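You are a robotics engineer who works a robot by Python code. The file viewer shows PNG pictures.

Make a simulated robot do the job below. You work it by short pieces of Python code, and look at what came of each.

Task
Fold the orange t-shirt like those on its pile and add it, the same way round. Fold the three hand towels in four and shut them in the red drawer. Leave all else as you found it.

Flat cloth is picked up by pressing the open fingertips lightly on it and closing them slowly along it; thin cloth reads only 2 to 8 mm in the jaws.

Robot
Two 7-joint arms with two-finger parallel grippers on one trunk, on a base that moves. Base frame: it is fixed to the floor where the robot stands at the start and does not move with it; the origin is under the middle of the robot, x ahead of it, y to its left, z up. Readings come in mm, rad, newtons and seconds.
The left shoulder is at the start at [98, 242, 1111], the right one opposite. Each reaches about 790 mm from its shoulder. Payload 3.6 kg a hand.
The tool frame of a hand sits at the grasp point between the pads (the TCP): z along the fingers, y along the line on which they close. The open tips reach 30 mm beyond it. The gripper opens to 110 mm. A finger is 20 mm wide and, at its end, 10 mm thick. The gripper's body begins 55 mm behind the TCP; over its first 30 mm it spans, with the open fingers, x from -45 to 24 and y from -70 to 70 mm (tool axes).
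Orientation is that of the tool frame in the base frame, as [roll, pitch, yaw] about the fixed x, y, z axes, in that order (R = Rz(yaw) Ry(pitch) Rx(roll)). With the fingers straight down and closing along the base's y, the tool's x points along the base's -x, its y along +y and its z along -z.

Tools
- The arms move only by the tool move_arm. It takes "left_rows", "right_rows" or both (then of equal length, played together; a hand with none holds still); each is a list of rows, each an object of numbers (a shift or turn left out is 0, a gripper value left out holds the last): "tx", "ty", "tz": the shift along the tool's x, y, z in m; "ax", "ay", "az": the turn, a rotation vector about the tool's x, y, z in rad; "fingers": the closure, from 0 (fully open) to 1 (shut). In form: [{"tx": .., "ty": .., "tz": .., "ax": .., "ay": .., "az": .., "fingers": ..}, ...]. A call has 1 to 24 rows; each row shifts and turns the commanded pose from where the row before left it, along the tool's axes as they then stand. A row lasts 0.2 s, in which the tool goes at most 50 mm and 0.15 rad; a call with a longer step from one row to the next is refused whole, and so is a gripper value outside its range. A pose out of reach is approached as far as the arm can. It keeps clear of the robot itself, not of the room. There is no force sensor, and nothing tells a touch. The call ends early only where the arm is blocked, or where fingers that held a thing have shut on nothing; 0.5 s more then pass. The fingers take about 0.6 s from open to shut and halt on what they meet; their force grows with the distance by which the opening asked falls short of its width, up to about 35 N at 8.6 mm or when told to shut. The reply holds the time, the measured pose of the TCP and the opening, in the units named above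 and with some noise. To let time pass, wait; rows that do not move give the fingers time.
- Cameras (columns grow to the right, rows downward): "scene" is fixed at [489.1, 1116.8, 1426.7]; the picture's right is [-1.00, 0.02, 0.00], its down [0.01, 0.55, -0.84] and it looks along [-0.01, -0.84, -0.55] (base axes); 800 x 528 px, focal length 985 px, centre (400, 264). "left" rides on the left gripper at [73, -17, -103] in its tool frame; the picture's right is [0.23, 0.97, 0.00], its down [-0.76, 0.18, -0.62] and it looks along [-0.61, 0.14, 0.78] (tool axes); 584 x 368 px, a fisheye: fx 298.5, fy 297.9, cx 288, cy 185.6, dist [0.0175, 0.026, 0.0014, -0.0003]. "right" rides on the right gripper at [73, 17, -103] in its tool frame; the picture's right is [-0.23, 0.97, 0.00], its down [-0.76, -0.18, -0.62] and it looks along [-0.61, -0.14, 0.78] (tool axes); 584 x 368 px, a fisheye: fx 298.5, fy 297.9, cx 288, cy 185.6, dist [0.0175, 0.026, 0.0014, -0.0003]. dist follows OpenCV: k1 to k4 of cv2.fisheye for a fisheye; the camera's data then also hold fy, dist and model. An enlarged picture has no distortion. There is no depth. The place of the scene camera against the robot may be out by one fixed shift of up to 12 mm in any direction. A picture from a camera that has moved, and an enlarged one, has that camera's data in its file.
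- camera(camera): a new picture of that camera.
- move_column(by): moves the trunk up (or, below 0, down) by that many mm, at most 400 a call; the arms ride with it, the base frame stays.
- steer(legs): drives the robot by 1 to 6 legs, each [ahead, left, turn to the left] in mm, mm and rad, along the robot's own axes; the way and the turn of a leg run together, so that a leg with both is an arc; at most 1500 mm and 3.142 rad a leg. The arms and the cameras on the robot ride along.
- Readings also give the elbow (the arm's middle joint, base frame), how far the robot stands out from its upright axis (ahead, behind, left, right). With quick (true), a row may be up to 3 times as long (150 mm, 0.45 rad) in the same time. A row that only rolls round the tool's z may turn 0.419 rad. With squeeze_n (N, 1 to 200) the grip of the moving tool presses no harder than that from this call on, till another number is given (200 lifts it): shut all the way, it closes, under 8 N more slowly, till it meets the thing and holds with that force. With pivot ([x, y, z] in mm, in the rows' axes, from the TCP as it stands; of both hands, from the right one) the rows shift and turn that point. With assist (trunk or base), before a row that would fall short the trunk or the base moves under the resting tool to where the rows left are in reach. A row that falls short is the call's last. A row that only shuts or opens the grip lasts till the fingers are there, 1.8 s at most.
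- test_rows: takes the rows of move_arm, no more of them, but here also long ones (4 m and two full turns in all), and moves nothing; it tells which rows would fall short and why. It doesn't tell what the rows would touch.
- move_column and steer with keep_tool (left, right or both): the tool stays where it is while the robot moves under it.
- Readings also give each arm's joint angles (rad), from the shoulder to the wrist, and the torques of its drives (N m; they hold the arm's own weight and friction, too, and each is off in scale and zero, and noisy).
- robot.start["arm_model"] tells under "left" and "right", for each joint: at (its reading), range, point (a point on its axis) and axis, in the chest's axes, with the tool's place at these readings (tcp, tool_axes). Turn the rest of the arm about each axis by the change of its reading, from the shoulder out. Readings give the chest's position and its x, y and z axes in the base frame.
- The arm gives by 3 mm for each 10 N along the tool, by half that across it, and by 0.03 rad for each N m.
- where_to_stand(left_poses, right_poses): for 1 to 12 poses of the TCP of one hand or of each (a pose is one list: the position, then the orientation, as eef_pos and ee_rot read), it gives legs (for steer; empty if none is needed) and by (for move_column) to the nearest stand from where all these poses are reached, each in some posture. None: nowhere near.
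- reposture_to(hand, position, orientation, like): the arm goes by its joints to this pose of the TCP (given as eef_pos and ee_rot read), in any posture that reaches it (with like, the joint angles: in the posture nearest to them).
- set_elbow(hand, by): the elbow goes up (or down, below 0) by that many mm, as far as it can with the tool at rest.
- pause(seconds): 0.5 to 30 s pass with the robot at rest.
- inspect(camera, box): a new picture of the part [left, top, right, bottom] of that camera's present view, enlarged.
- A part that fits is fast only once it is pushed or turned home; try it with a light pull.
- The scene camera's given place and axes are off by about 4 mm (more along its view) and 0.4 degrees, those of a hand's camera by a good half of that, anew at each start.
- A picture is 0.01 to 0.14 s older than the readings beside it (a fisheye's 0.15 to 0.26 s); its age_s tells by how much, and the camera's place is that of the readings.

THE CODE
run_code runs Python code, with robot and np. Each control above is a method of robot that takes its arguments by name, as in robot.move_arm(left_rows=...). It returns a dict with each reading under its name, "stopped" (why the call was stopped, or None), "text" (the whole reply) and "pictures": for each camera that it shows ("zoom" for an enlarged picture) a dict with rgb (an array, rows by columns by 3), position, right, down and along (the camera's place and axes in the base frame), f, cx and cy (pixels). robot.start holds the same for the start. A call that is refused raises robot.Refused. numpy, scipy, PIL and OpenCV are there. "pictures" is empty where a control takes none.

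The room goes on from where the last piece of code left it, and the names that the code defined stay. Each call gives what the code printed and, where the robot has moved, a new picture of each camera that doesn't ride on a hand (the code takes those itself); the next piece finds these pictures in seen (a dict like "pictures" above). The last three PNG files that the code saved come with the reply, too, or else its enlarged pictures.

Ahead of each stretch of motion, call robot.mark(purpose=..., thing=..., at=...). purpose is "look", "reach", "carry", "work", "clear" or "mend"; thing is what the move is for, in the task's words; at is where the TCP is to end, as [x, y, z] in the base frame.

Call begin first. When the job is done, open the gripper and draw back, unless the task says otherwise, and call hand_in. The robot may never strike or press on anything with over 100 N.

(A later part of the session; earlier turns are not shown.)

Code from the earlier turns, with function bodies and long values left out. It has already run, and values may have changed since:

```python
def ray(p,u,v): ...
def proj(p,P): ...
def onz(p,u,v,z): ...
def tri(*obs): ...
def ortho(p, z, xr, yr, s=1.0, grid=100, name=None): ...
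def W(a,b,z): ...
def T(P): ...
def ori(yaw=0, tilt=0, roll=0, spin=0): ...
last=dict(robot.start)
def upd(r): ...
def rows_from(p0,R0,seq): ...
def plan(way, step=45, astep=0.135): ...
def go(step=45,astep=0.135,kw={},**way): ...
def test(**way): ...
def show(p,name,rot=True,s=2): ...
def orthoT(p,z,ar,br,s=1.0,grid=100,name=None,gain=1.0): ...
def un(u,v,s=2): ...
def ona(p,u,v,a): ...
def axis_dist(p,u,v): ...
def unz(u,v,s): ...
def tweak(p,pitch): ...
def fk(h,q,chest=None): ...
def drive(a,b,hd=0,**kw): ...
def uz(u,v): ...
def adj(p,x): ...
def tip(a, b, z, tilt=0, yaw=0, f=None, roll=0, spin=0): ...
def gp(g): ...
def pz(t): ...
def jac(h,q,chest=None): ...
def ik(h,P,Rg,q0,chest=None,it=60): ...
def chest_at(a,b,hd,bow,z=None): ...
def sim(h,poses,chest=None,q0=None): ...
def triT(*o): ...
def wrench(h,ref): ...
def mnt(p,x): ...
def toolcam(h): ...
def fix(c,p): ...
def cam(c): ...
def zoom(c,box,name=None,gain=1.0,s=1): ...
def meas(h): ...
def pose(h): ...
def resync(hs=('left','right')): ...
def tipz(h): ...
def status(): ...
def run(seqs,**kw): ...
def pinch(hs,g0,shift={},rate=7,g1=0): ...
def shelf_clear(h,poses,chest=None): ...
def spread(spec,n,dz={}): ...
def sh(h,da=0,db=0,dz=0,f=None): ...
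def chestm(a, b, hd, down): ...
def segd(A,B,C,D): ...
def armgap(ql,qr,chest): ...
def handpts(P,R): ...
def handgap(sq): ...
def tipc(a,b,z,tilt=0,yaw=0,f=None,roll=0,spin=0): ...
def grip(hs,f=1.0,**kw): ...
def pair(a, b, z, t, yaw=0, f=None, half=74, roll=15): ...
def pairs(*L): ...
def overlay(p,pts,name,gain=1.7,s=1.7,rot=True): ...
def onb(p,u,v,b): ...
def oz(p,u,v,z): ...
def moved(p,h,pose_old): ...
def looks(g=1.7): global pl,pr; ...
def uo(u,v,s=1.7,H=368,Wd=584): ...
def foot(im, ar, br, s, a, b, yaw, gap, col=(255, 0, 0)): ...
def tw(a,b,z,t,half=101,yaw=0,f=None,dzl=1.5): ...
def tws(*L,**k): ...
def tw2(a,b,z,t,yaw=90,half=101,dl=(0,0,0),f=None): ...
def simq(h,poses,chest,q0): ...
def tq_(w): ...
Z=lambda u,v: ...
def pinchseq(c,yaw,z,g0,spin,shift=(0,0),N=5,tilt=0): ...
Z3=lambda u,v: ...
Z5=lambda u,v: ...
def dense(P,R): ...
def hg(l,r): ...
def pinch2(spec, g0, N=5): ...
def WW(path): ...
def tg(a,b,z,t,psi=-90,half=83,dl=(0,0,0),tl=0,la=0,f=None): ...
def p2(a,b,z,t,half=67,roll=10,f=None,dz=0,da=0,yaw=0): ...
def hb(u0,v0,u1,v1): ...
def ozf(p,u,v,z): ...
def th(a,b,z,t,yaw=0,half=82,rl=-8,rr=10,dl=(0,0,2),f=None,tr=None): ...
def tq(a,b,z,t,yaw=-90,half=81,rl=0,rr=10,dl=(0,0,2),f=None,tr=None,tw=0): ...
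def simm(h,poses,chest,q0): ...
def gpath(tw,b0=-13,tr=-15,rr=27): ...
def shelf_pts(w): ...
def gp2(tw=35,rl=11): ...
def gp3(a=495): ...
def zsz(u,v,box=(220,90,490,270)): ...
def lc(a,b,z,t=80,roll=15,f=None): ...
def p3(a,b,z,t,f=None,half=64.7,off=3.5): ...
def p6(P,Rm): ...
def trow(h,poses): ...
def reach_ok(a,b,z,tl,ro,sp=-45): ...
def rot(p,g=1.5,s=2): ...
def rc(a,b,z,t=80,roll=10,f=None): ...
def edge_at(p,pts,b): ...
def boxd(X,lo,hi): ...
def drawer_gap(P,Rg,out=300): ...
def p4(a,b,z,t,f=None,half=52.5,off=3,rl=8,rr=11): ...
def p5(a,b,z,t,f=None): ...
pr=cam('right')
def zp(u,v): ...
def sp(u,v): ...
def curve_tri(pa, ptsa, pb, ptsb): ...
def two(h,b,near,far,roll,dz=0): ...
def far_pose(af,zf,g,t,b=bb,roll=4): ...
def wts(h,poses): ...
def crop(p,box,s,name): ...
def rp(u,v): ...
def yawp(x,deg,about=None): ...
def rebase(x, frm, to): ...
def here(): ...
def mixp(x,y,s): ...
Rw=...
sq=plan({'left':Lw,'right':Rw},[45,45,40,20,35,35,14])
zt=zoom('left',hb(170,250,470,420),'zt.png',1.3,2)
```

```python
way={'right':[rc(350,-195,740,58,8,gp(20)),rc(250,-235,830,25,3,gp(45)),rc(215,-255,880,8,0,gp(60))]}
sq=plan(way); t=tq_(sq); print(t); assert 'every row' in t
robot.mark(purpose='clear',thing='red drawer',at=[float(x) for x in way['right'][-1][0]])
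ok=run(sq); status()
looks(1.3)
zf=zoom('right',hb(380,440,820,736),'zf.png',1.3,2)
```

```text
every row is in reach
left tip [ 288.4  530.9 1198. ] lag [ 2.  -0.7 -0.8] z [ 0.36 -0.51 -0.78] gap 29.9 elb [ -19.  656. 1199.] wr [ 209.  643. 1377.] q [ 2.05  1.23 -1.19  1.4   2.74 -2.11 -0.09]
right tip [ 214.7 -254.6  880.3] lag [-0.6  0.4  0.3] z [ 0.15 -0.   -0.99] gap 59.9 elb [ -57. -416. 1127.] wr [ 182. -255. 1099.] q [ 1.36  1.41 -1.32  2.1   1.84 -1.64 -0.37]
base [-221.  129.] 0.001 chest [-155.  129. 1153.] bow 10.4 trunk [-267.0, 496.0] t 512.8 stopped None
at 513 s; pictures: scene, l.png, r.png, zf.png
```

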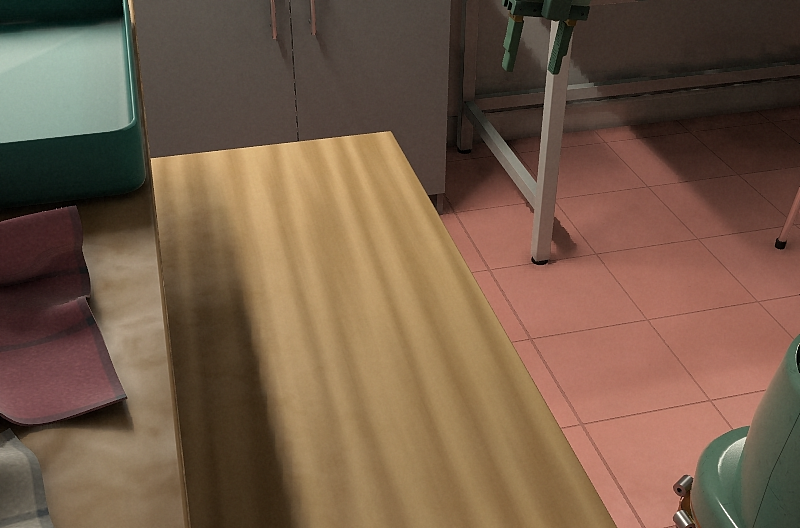

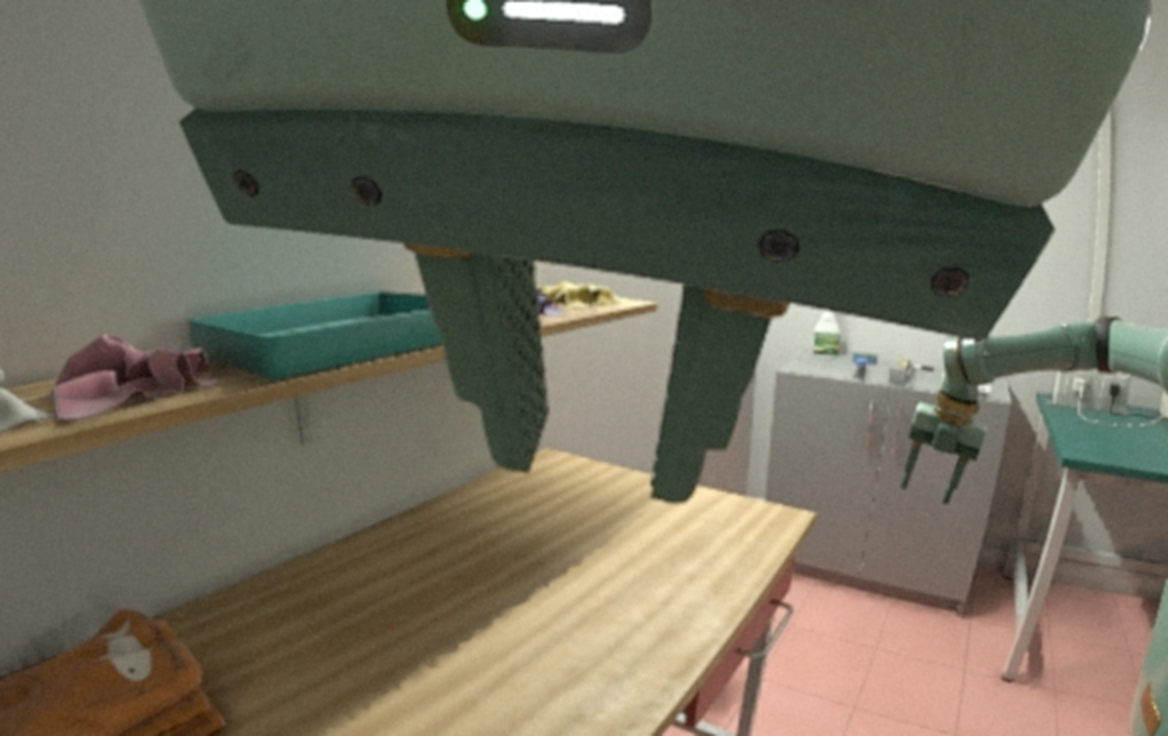

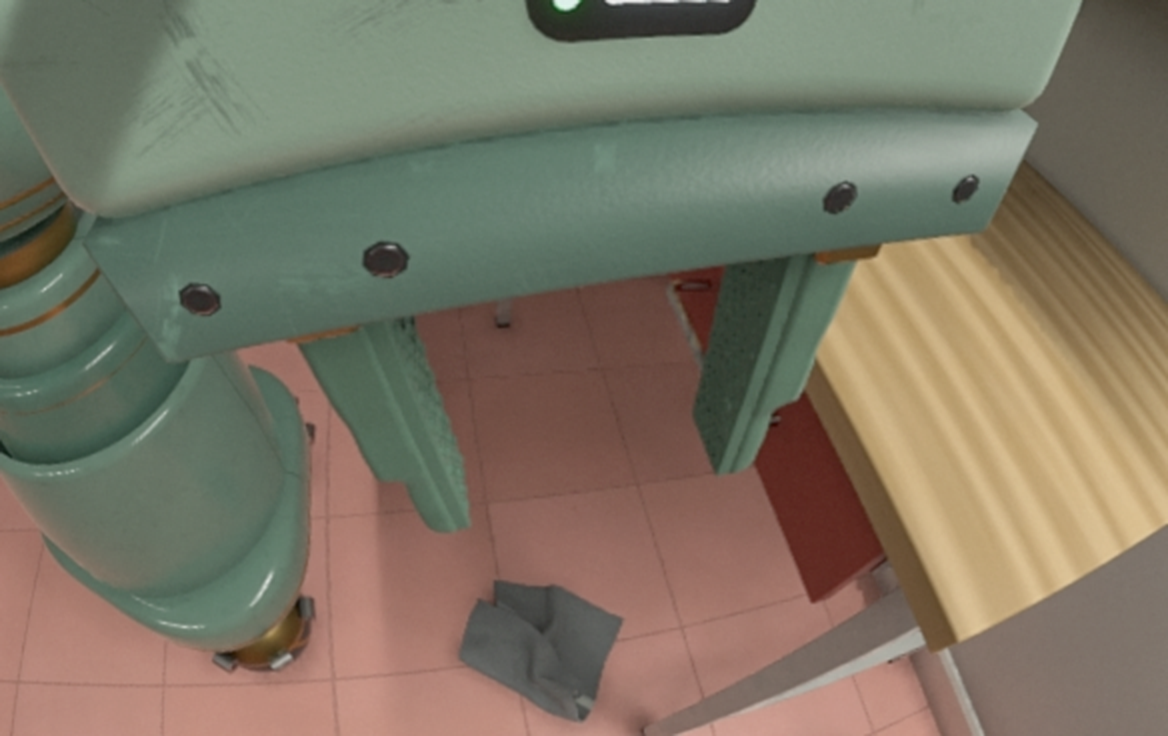

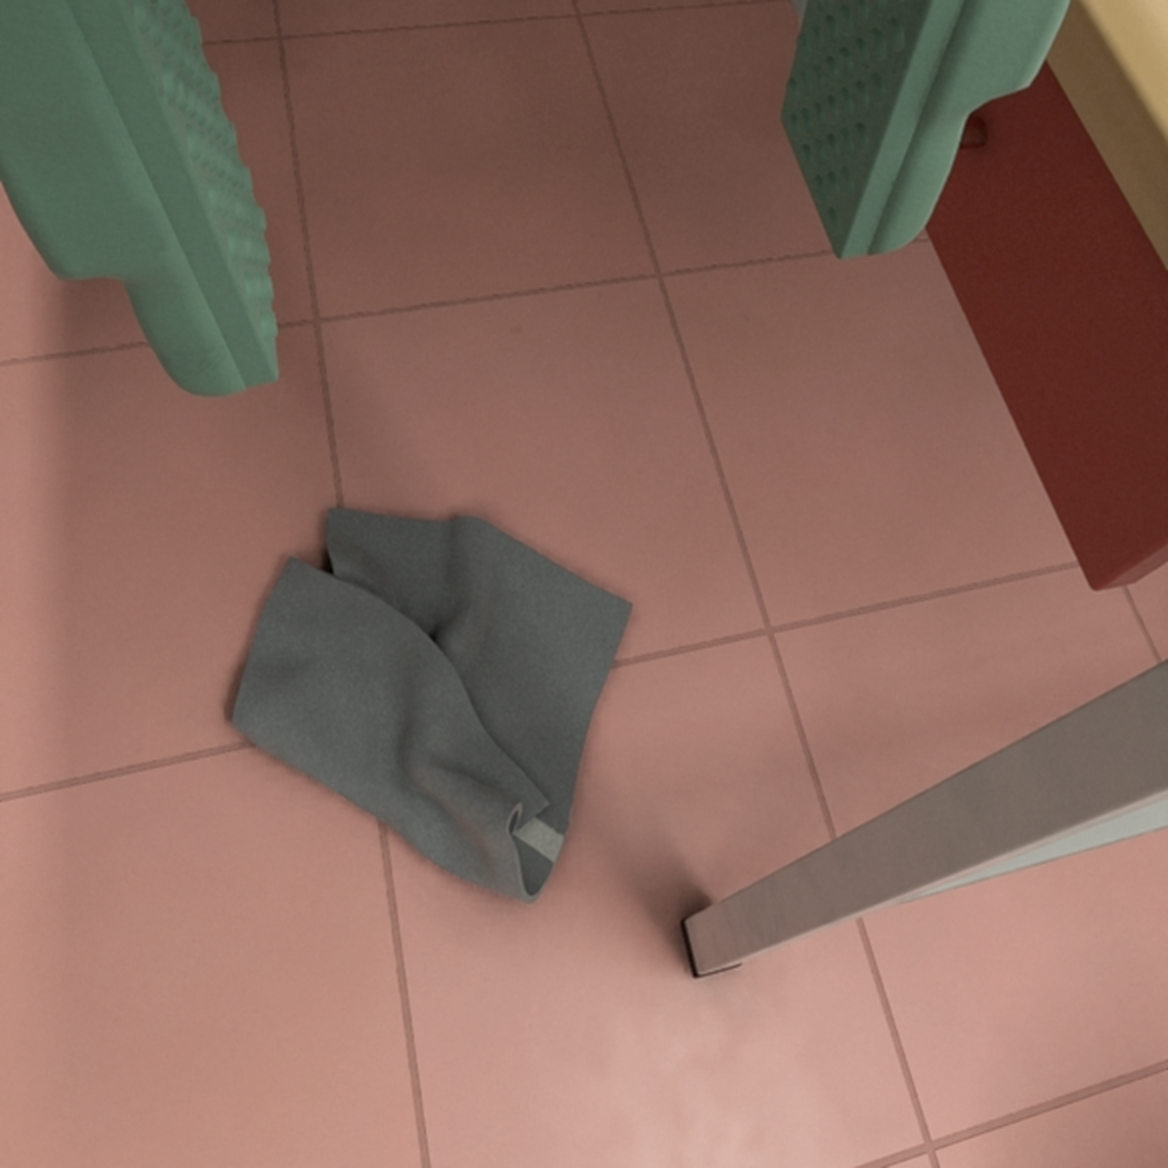

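```python
orthoT(pr,0,(-400,700),(-400,800),s=1,grid=100,name='o.png',gain=1.3)
orthoT(zf,0,(100,560),(-380,100),s=2.4,grid=50,name='o2.png',gain=1.2)
print('side leg',oz(pr,*un(503,327),0))
for uv in [(222,668),(285,665),(312,608)]: print('FR wheel',[oz(pr,*un(*uv),z) for z in (60,100)])
print('FL wheel',[oz(pr,*un(315,432),z) for z in (60,100)])
for n,uv in dict(l1=(683,922),l2=(696,977),l3=(740,967)).items(): print(n,oz(zf,*zp(*uv),0))
```

```text
side leg [338. 631.   0.]
FR wheel [array([-228.,  -97.,   60.]), array([-211., -107.,  100.])]
FR wheel [array([-121.,  -97.,   60.]), array([-108., -107.,  100.])]
FR wheel [array([-73.,  -5.,  60.]), array([-62., -19., 100.])]
FL wheel [array([-71., 341.,  60.]), array([-61., 313., 100.])]
l1 [ 421. -270.    0.]
l2 [ 421. -299.    0.]
l3 [ 451. -300.    0.]
at 513 s; pictures: o.png, o2.png
```

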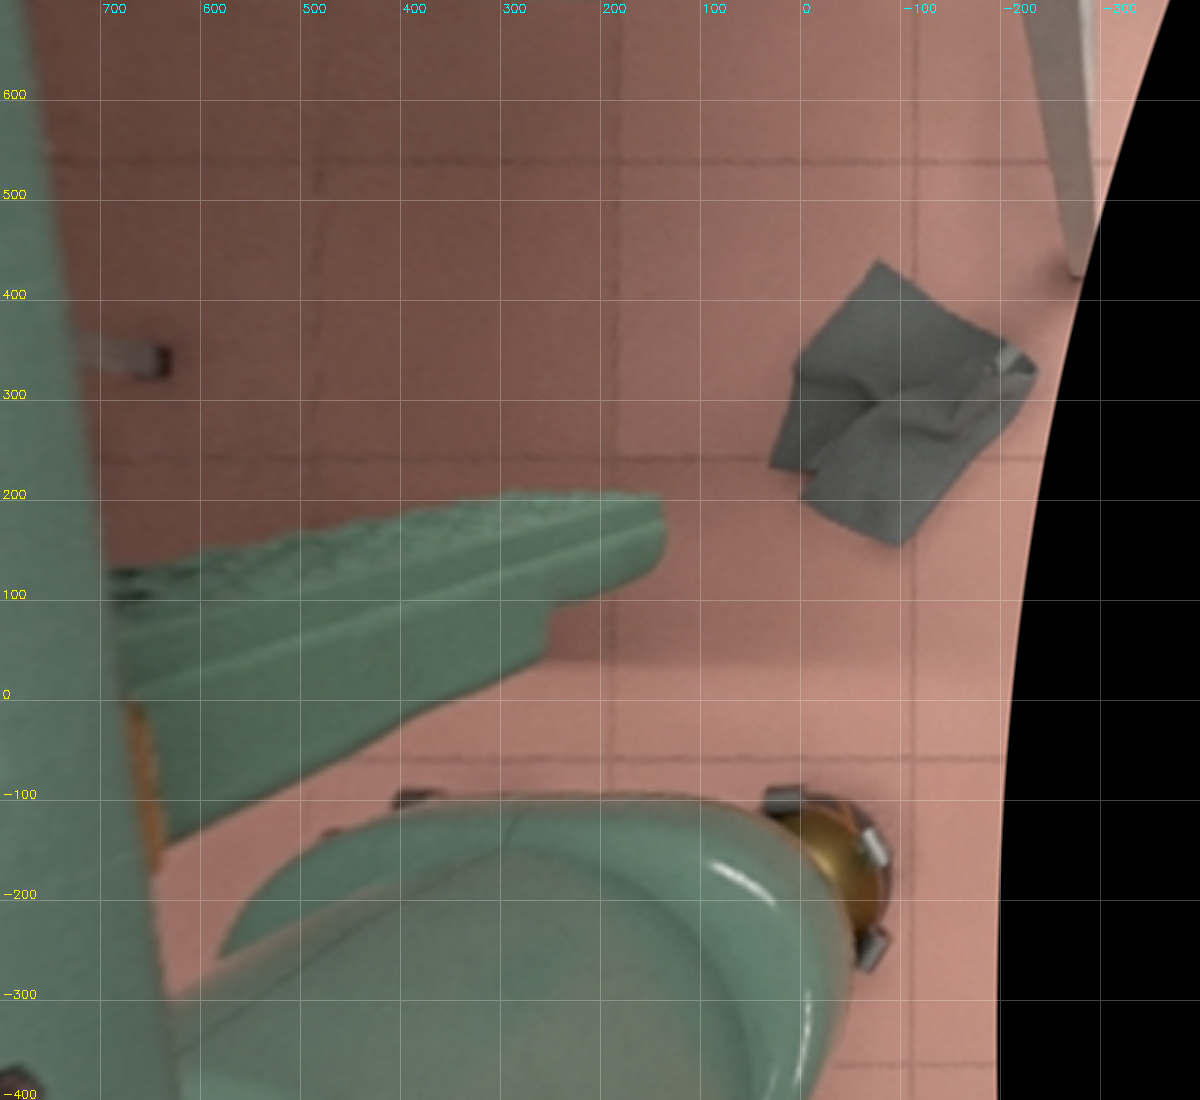

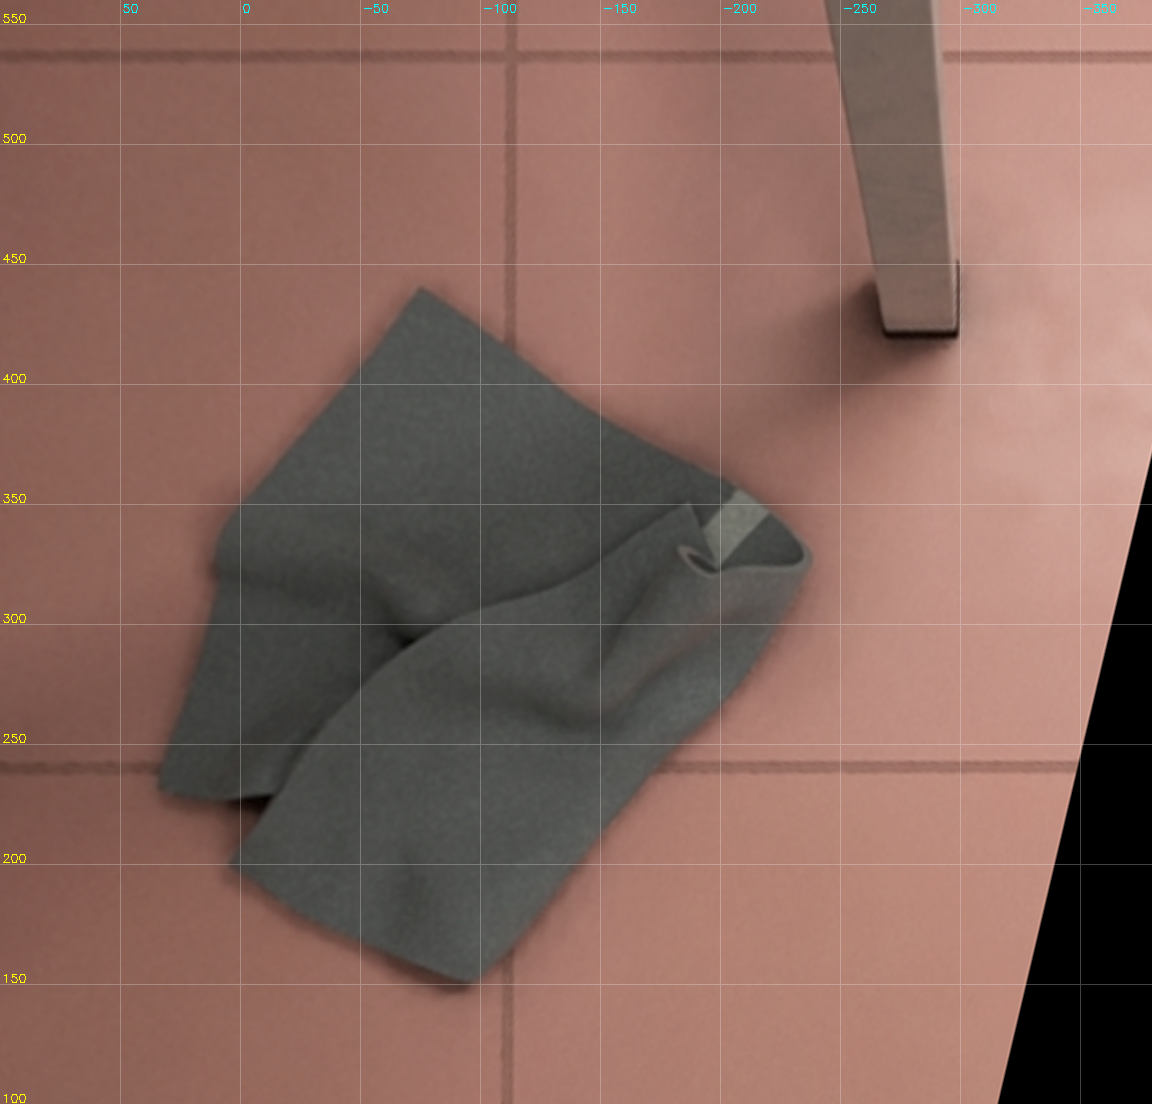

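```python
B1=(60,235,-22)
robot.mark(purpose='mend',thing='teal tray, as a dustpan for the fallen grey hand towel',at=[float(x) for x in rebase(meas('left')+(None,),here(),B1)[0]])
drive(*B1); resync(); status()
looks(1.3)
zs=zoom('scene',[0,0,260,240],'zs.png',1.4,2)
```

```text
left tip [ 679.4  420.  1198. ] lag [0. 0. 0.] z [ 0.14 -0.61 -0.78] gap 29.9 elb [ 441.  650. 1199.] wr [ 647.  553. 1377.] q [ 2.05  1.23 -1.19  1.4   2.74 -2.11 -0.09]
right tip [ 319.  -281.8  880.7] lag [0. 0. 0.] z [ 0.13 -0.05 -0.99] gap 59.9 elb [   7. -332. 1126.] wr [ 288. -270. 1099.] q [ 1.36  1.41 -1.32  2.1   1.85 -1.65 -0.37]
base [ 55. 237.] -0.37 chest [ 118.  211. 1153.] bow 10.4 trunk [-266.0, 497.0] t 516.3 stopped None
at 516 s; pictures: scene, l.png, r.png, zs.png
```

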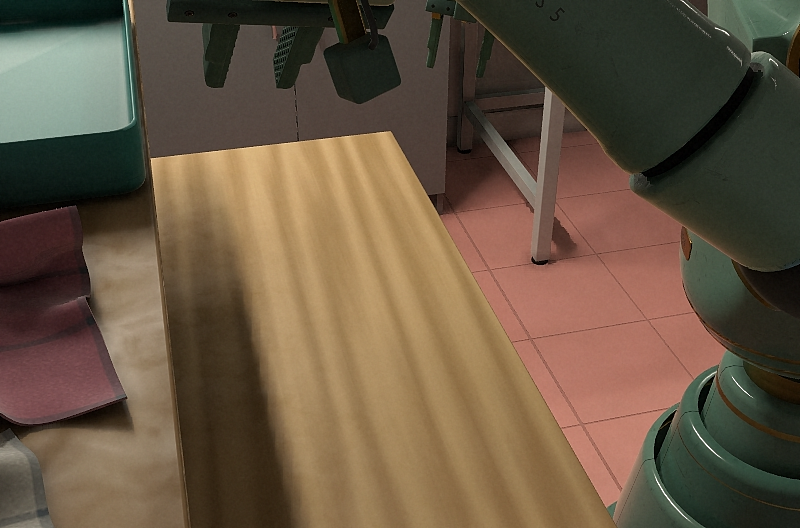

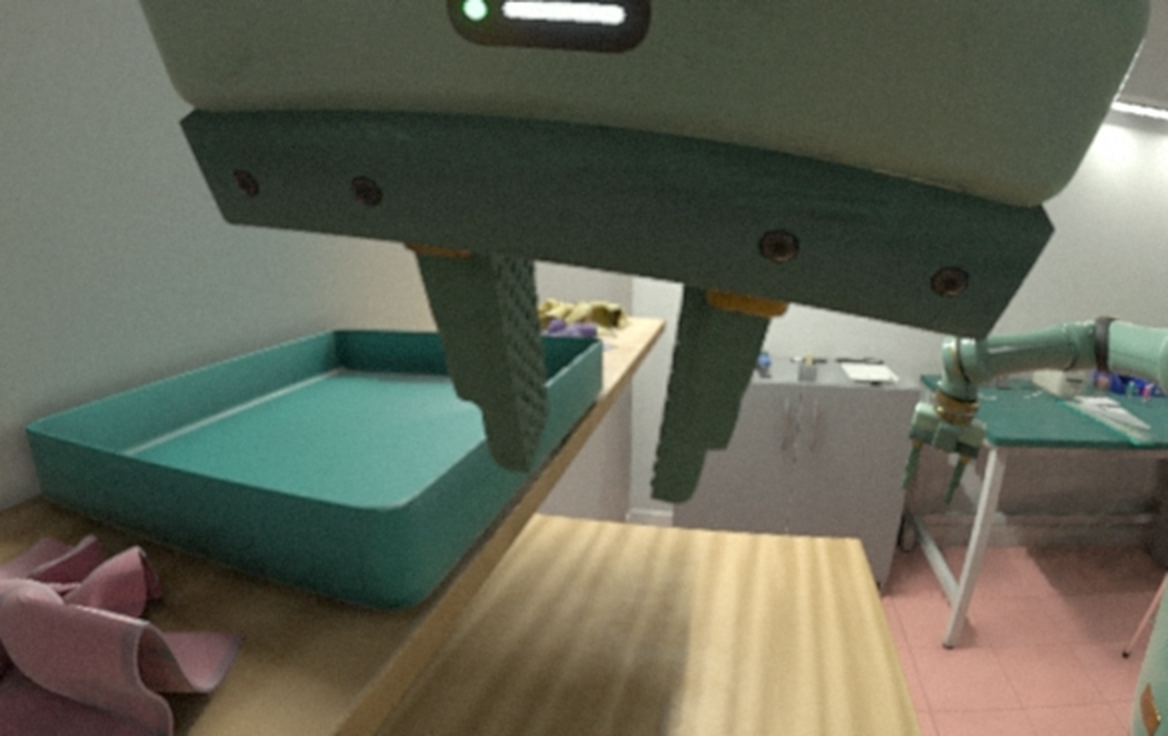

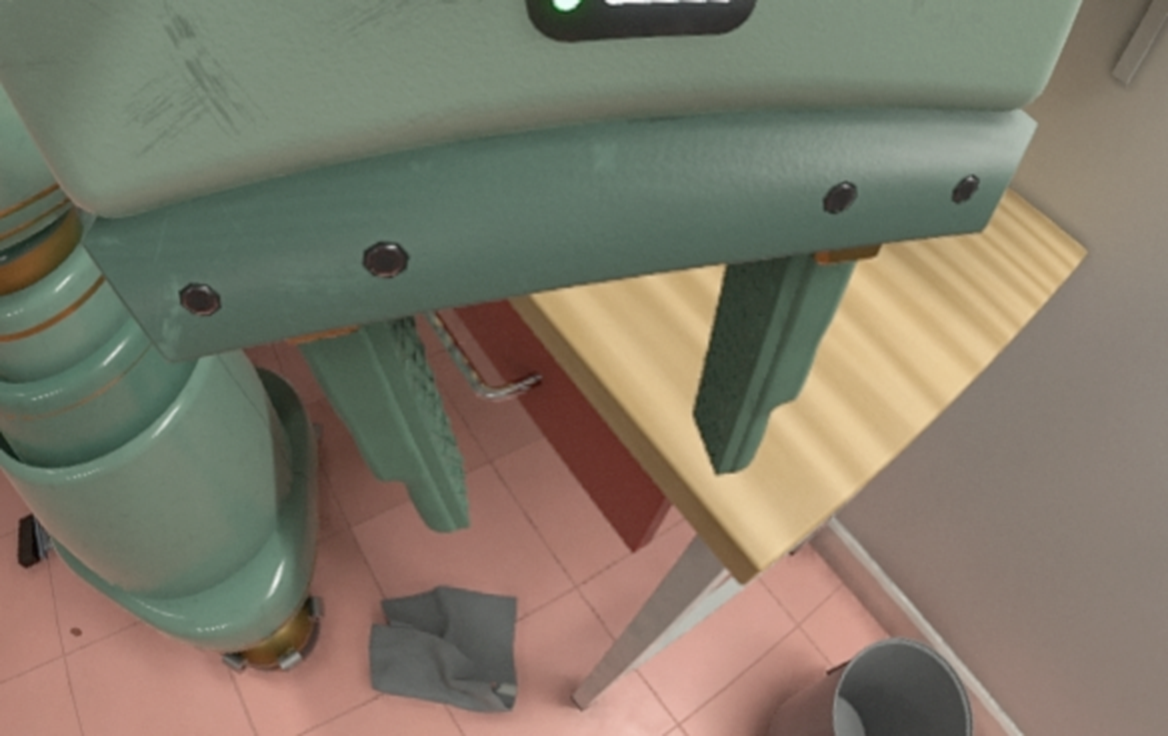

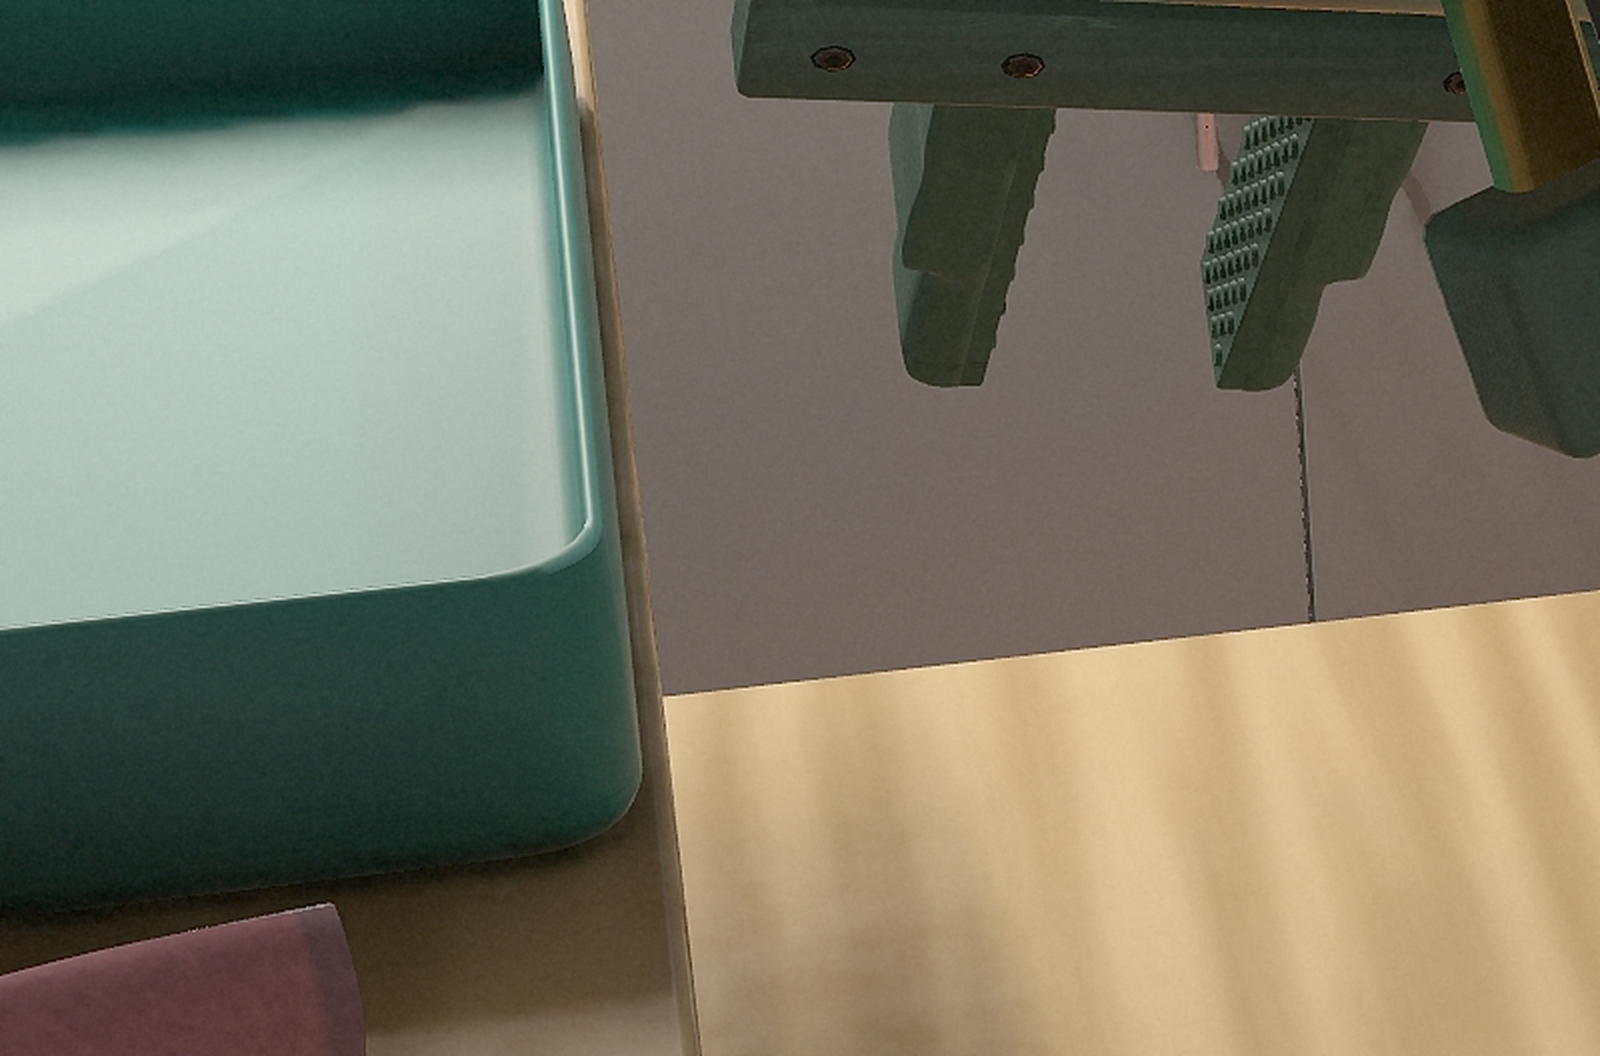

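```python
print('dark thing',oz(pr,*un(30,550),0),oz(pr,*un(30,520),0),'spot',oz(pr,*un(77,632),0))
print('bin',[oz(pr,*un(900,710),z) for z in (250,300,350)])
zd=zoom('right',hb(0,470,140,660),'zd.png',1.5,2)
zt=zoom('left',hb(330,300,670,640),'zt.png',1.3,2)
zt2=zoom('left',hb(0,300,420,640),'zt2.png',1.3,2)
```

```text
dark thing [-390.  439.    0.] [-383.  509.    0.] spot [-310.  227.    0.]
bin [array([ 743., -583.,  250.]), array([ 711., -567.,  300.]), array([ 679., -550.,  350.])]
at 516 s; pictures: zd.png, zt.png, zt2.png
```

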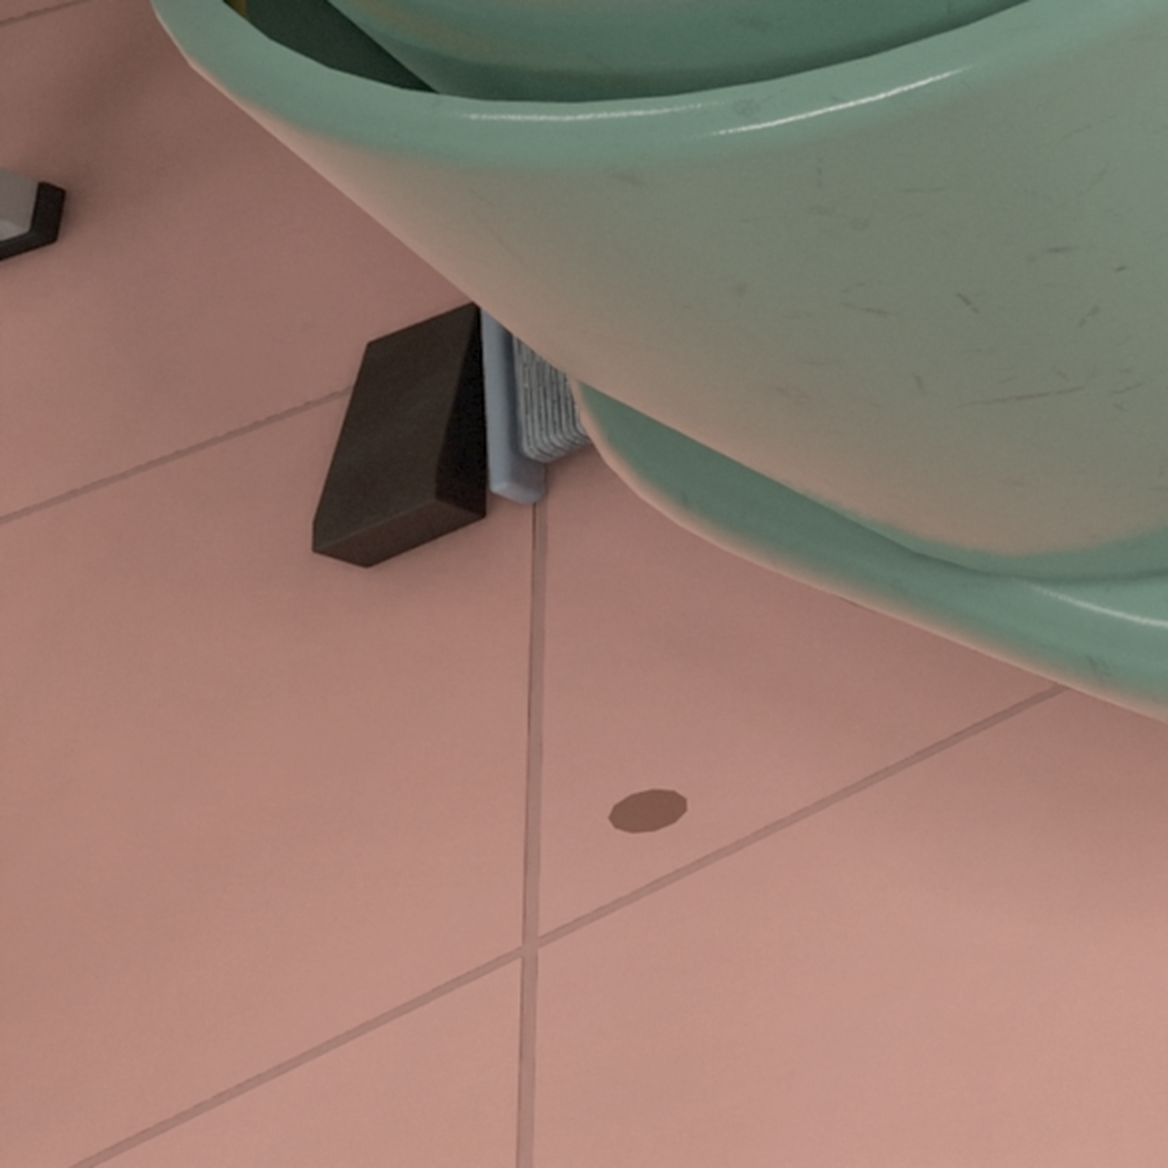

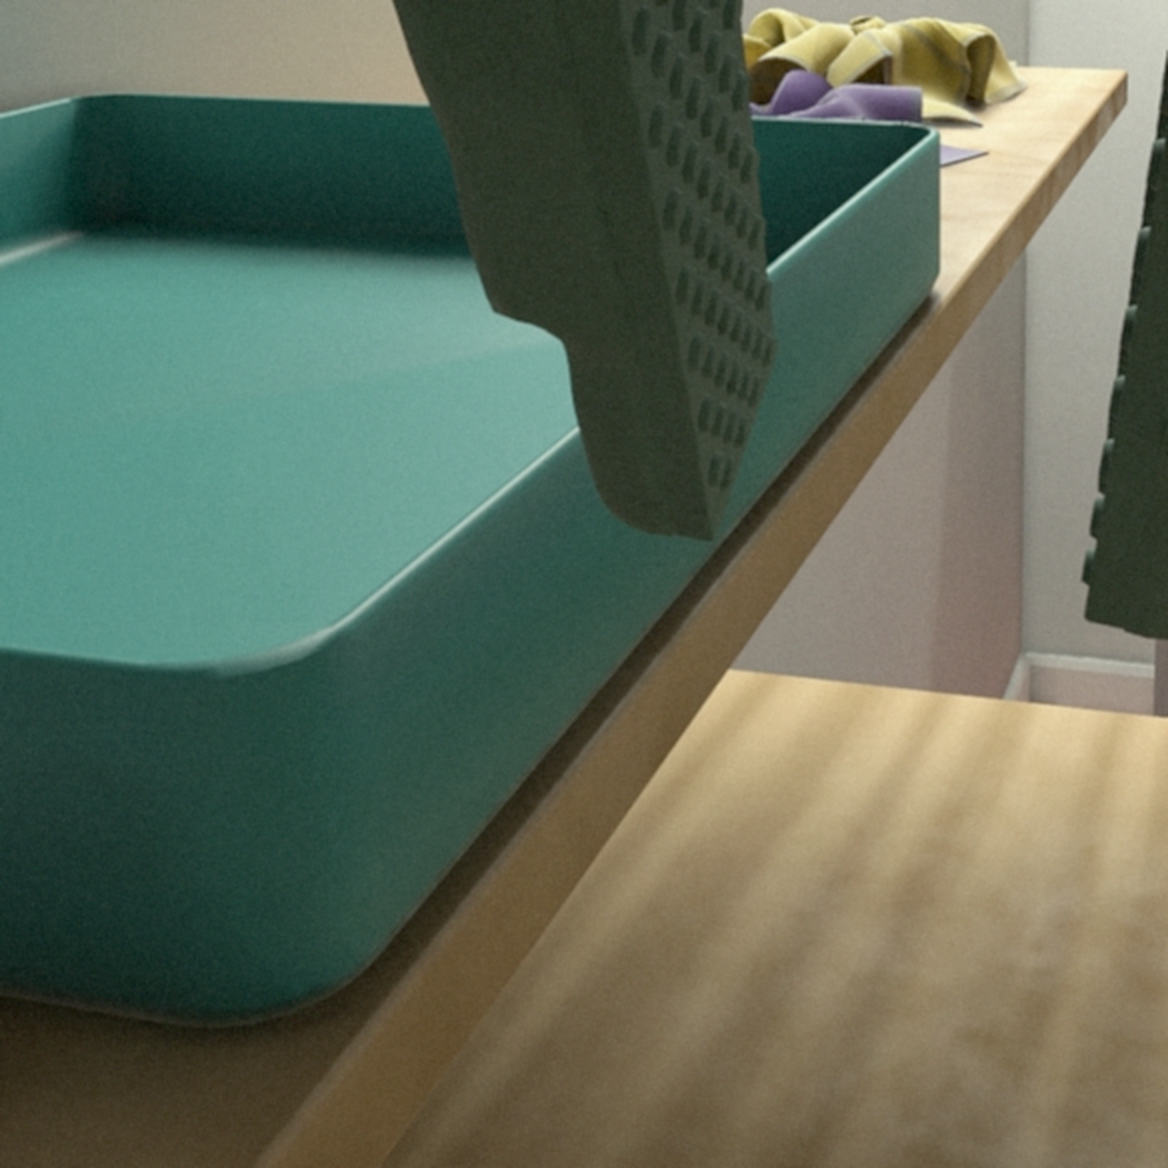

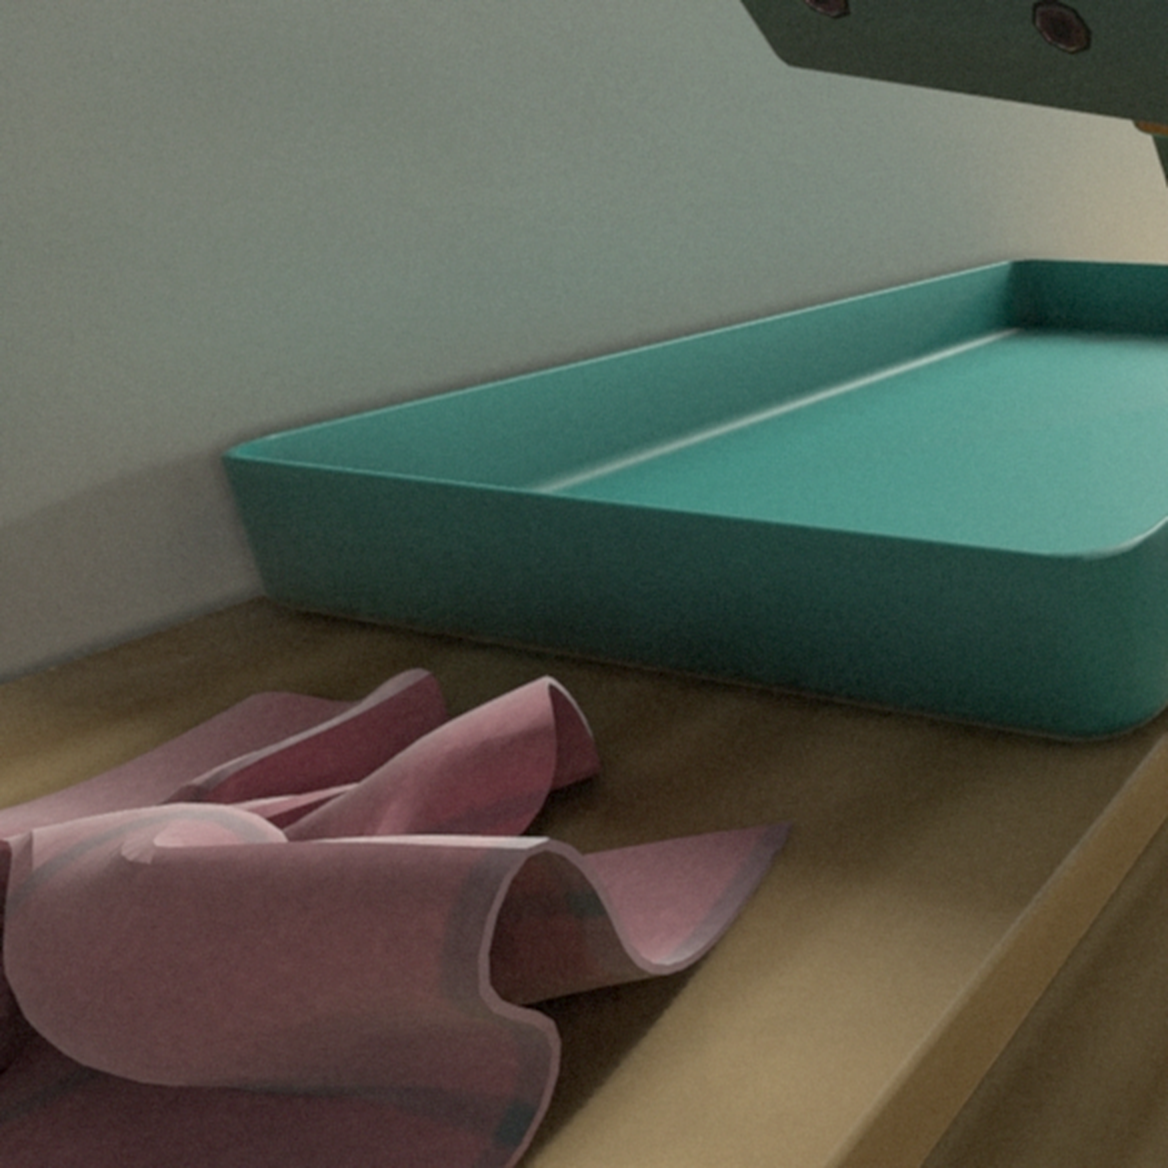

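```python
for uv in [(340,625),(578,430),(770,270),(926,134)]: print('front rim',oz(zt,*zp(*uv),1171),ona(zt,*zp(*uv),748))
for uv in [(380,955),(600,690),(930,290)]: print('front bottom',oz(zt,*zp(*uv),1130),ona(zt,*zp(*uv),747))
for uv in [(150,95),(430,104),(760,117),(900,122)]: print('right rim',oz(zt,*zp(*uv),1171))
for uv in [(240,457),(600,498),(1040,554)]: print('left rim',oz(zt2,*zp(*uv),1171))
for uv in [(270,436),(650,344),(1000,263)]: print('back rim',oz(zt2,*zp(*uv),1171))
for uv in [(548,680),(545,842),(150,810)]: print('cloth',[oz(zt2,*zp(*uv),z) for z in (1145,1155,1165)])
print('cloth corner',oz(zt2,*zp(788,824),1132),triT((zt2,*zp(788,824)),(zs,*sp(333,906))),triT((zt2,*zp(548,680)),(zs,*sp(333,906))))
curve_tri(zs,[sp(590,520),sp(567,260),sp(547,10)],zt,[zp(*x) for x in [(300,655),(340,625),(578,430),(770,270),(926,134)]])
print('far finger pad tip',triT((zs,*sp(983,386)),(zt,*zp(713,540))))
P,R=meas('left'); g=last['left_finger_gap']
print([T(P+R@np.array([x,y*g/2,30])).round(1) for x in (10,) for y in (1,-1)])
```

```text
front rim [ 754.  396. 1171.] [ 748.  405. 1176.]
front rim [ 753.  332. 1171.] [ 748.  343. 1176.]
front rim [ 753.  240. 1171.] [ 748.  256. 1175.]
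front rim [ 754.   97. 1171.] [ 748.  125. 1176.]
front bottom [ 752.  397. 1130.] [ 747.  404. 1136.]
front bottom [ 752.  332. 1130.] [ 747.  342. 1136.]
front bottom [ 751.  106. 1130.] [ 747.  125. 1136.]
right rim [1001.   84. 1171.]
right rim [ 909.   81. 1171.]
right rim [ 806.   82. 1171.]
right rim [ 765.   81. 1171.]
left rim [1013.  409. 1171.]
left rim [ 890.  408. 1171.]
left rim [ 770.  410. 1171.]
back rim [1028.  397. 1171.]
back rim [1029.  293. 1171.]
back rim [1021.  102. 1171.]
cloth [array([ 870.,  438., 1145.]), array([ 851.,  448., 1155.]), array([ 832.,  459., 1165.])]
cloth [array([ 821.,  471., 1145.]), array([ 806.,  479., 1155.]), array([ 791.,  486., 1165.])]
cloth [array([ 895.,  481., 1145.]), array([ 874.,  488., 1155.]), array([ 853.,  495., 1165.])]
cloth corner [ 801.  447. 1132.] (array([ 786.3,  458.2, 1144.6]), [0.1, 0.1]) (array([ 785. ,  489.9, 1176.9]), [13.4, 13.4])
   (array([ 748.5,  412.3, 1174.8]), [1.1, 1.1]) 0
   (array([ 748.4,  320. , 1175.1]), [0.0, 0.0]) 115
   (array([ 748.3,  202.5, 1175.5]), [0.1, 0.1]) 173
far finger pad tip (array([ 695.9,  434. , 1199.8]), [2.9, 2.9])
[array([ 694.6,  428.7, 1200.1]), array([ 665. ,  427.2, 1196. ])]
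at 516 s; pictures: none, as the robot has not moved
```

```python
TG=lc(749,322,1147,0,42,gp(30))
way={'left':[lc(749,355,1203,0,42,gp(30)),TG]}
sq=plan(way,[40,18]); t=tq_(sq); print(t); assert 'every row' in t
sim('left',way['left'])
robot.mark(purpose='mend',thing='teal tray, as a dustpan for the fallen grey hand towel',at=[float(x) for x in TG[0]])
ok=run(sq); status()
zl=zoom('left',hb(300,250,900,700),'zl.png',1.3,2)
```

```text
every row is in reach
left [ 749.  375. 1225.] err 0 worst 0 q [ 2.05  0.85 -1.23  0.83  2.82 -2.22 -0.19] elb [ 502.  553. 1225.] wr [ 749.  502. 1366.] d 573.0
left [ 749.  342. 1169.] err 0 worst 0 q [ 1.89  0.9  -1.2   1.03  2.68 -1.98 -0.28] elb [ 504.  564. 1189.] wr [ 749.  469. 1310.] d 551.0
left tip [ 749.   321.8 1140.2] lag [ 0.  -0.2 -0.1] z [-0.   -0.67 -0.74] gap 29.9 elb [ 504.  563. 1188.] wr [ 748.  469. 1311.] q [ 1.87  0.9  -1.17  1.04  2.67 -2.   -0.26]
right tip [ 319.  -282.2  880.5] lag [-0.1 -0.4 -0.2] z [ 0.13 -0.05 -0.99] gap 59.9 elb [   7. -332. 1126.] wr [ 289. -271. 1099.] q [ 1.36  1.41 -1.32  2.1   1.85 -1.65 -0.37]
base [ 55. 237.] -0.37 chest [ 118.  210. 1153.] bow 10.4 trunk [-266.0, 497.0] t 518.0 stopped None
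at 518 s; pictures: scene, zl.png
```

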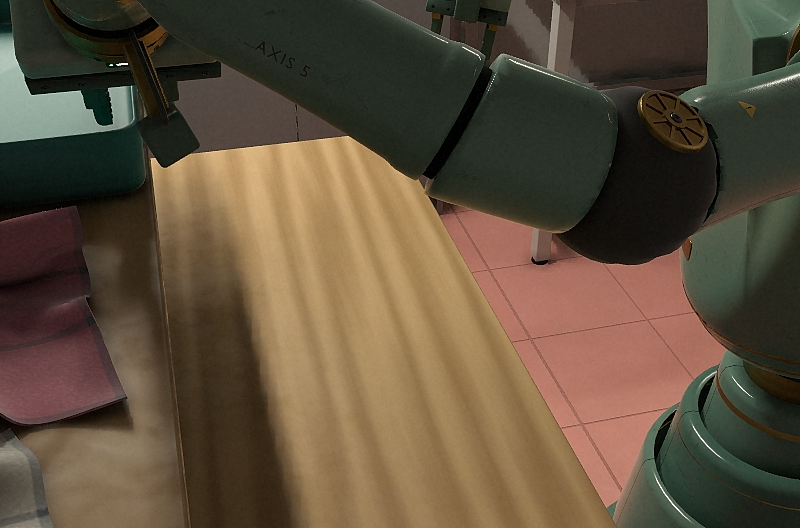

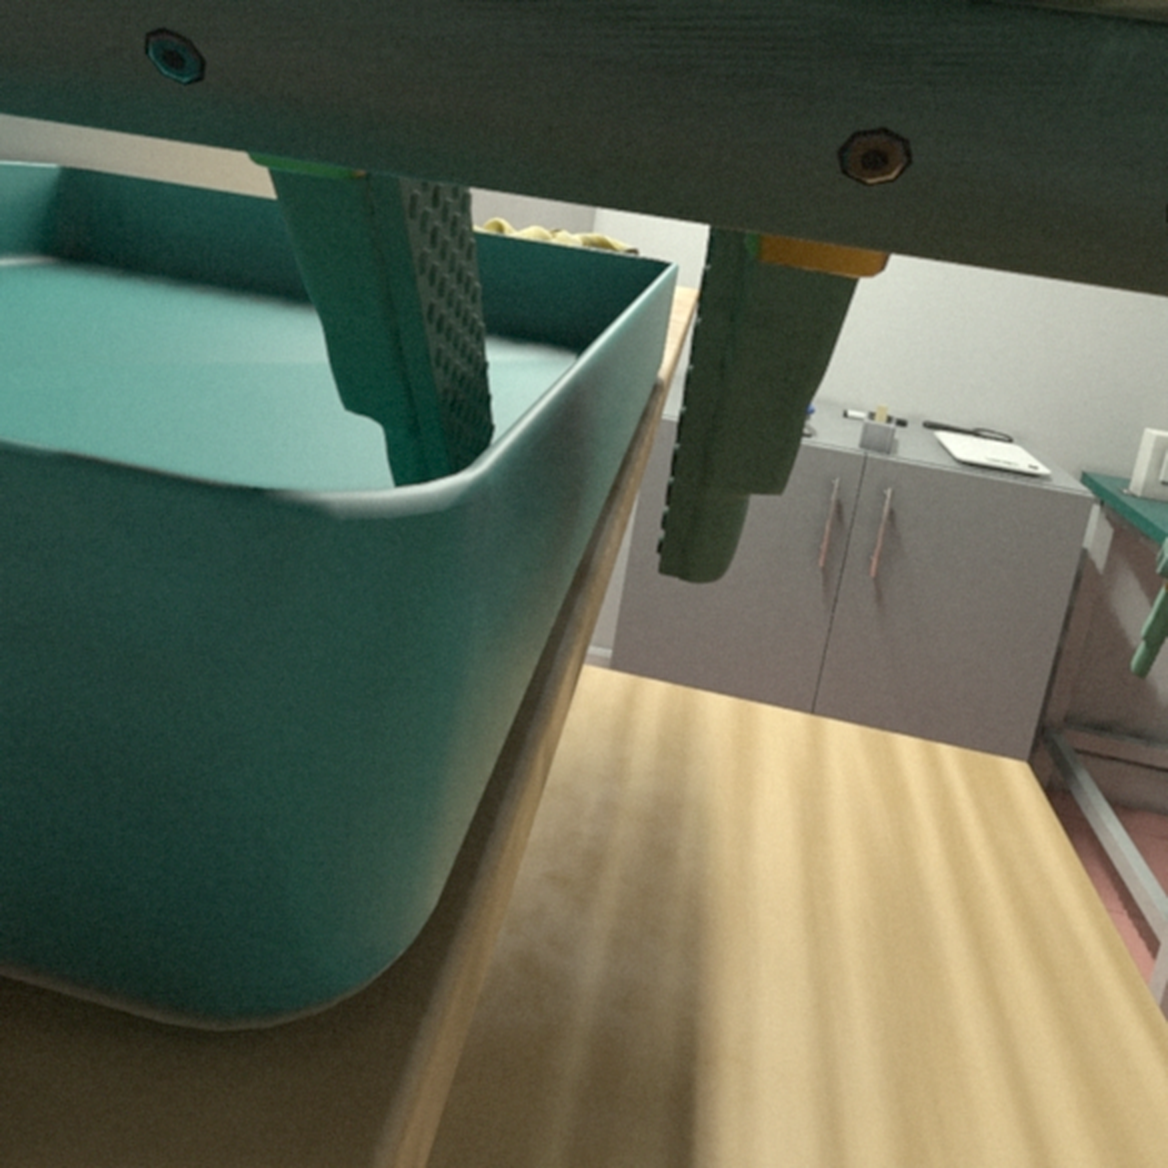

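```python
tq0=np.array(last['left_joint torques'])
grip(['left']); status(); print(np.array(last['left_joint torques'])-tq0)
ok=go(left=[lc(746,322,1151,0,42)]); status(); print(np.array(last['left_joint torques'])-tq0)
zs2=zoom('scene',[0,0,260,240],'zs.png',1.4,2)
zl=zoom('left',hb(300,250,900,700),'zl.png',1.3,2)
```

```text
left tip [ 748.2  321.8 1140.8] lag [-0.7 -0.3  0.5] z [-0.   -0.67 -0.74] gap 2.5 elb [ 504.  563. 1188.] wr [ 748.  469. 1311.] q [ 1.87  0.9  -1.17  1.04  2.67 -2.   -0.26]
right tip [ 318.8 -282.2  880.5] lag [-0.3 -0.3 -0.2] z [ 0.13 -0.05 -0.99] gap 59.9 elb [   7. -332. 1126.] wr [ 288. -270. 1099.] q [ 1.36  1.41 -1.32  2.1   1.85 -1.65 -0.37]
base [ 55. 237.] -0.37 chest [ 118.  210. 1153.] bow 10.4 trunk [-266.0, 497.0] t 518.6 stopped None
[ 1.13  0.03 -0.08 -0.16  0.15 -0.15 -0.01]
left tip [ 745.8  321.6 1143.8] lag [-0.  -0.5 -0.4] z [-0.01 -0.66 -0.75] gap 2.7 elb [ 503.  564. 1190.] wr [ 746.  468. 1316.] q [ 1.89  0.9  -1.18  1.04  2.68 -2.01 -0.24]
right tip [ 319.  -282.   880.5] lag [-0.  -0.2 -0.2] z [ 0.13 -0.05 -0.99] gap 59.9 elb [   7. -332. 1126.] wr [ 289. -270. 1099.] q [ 1.36  1.41 -1.32  2.1   1.85 -1.65 -0.37]
base [ 55. 237.] -0.37 chest [ 118.  211. 1153.] bow 10.4 trunk [-266.0, 497.0] t 519.3 stopped None
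[ 1.77  0.1   0.44  0.12  0.4   0.21 -0.09]
at 519 s; pictures: scene, zs.png, zl.png
```

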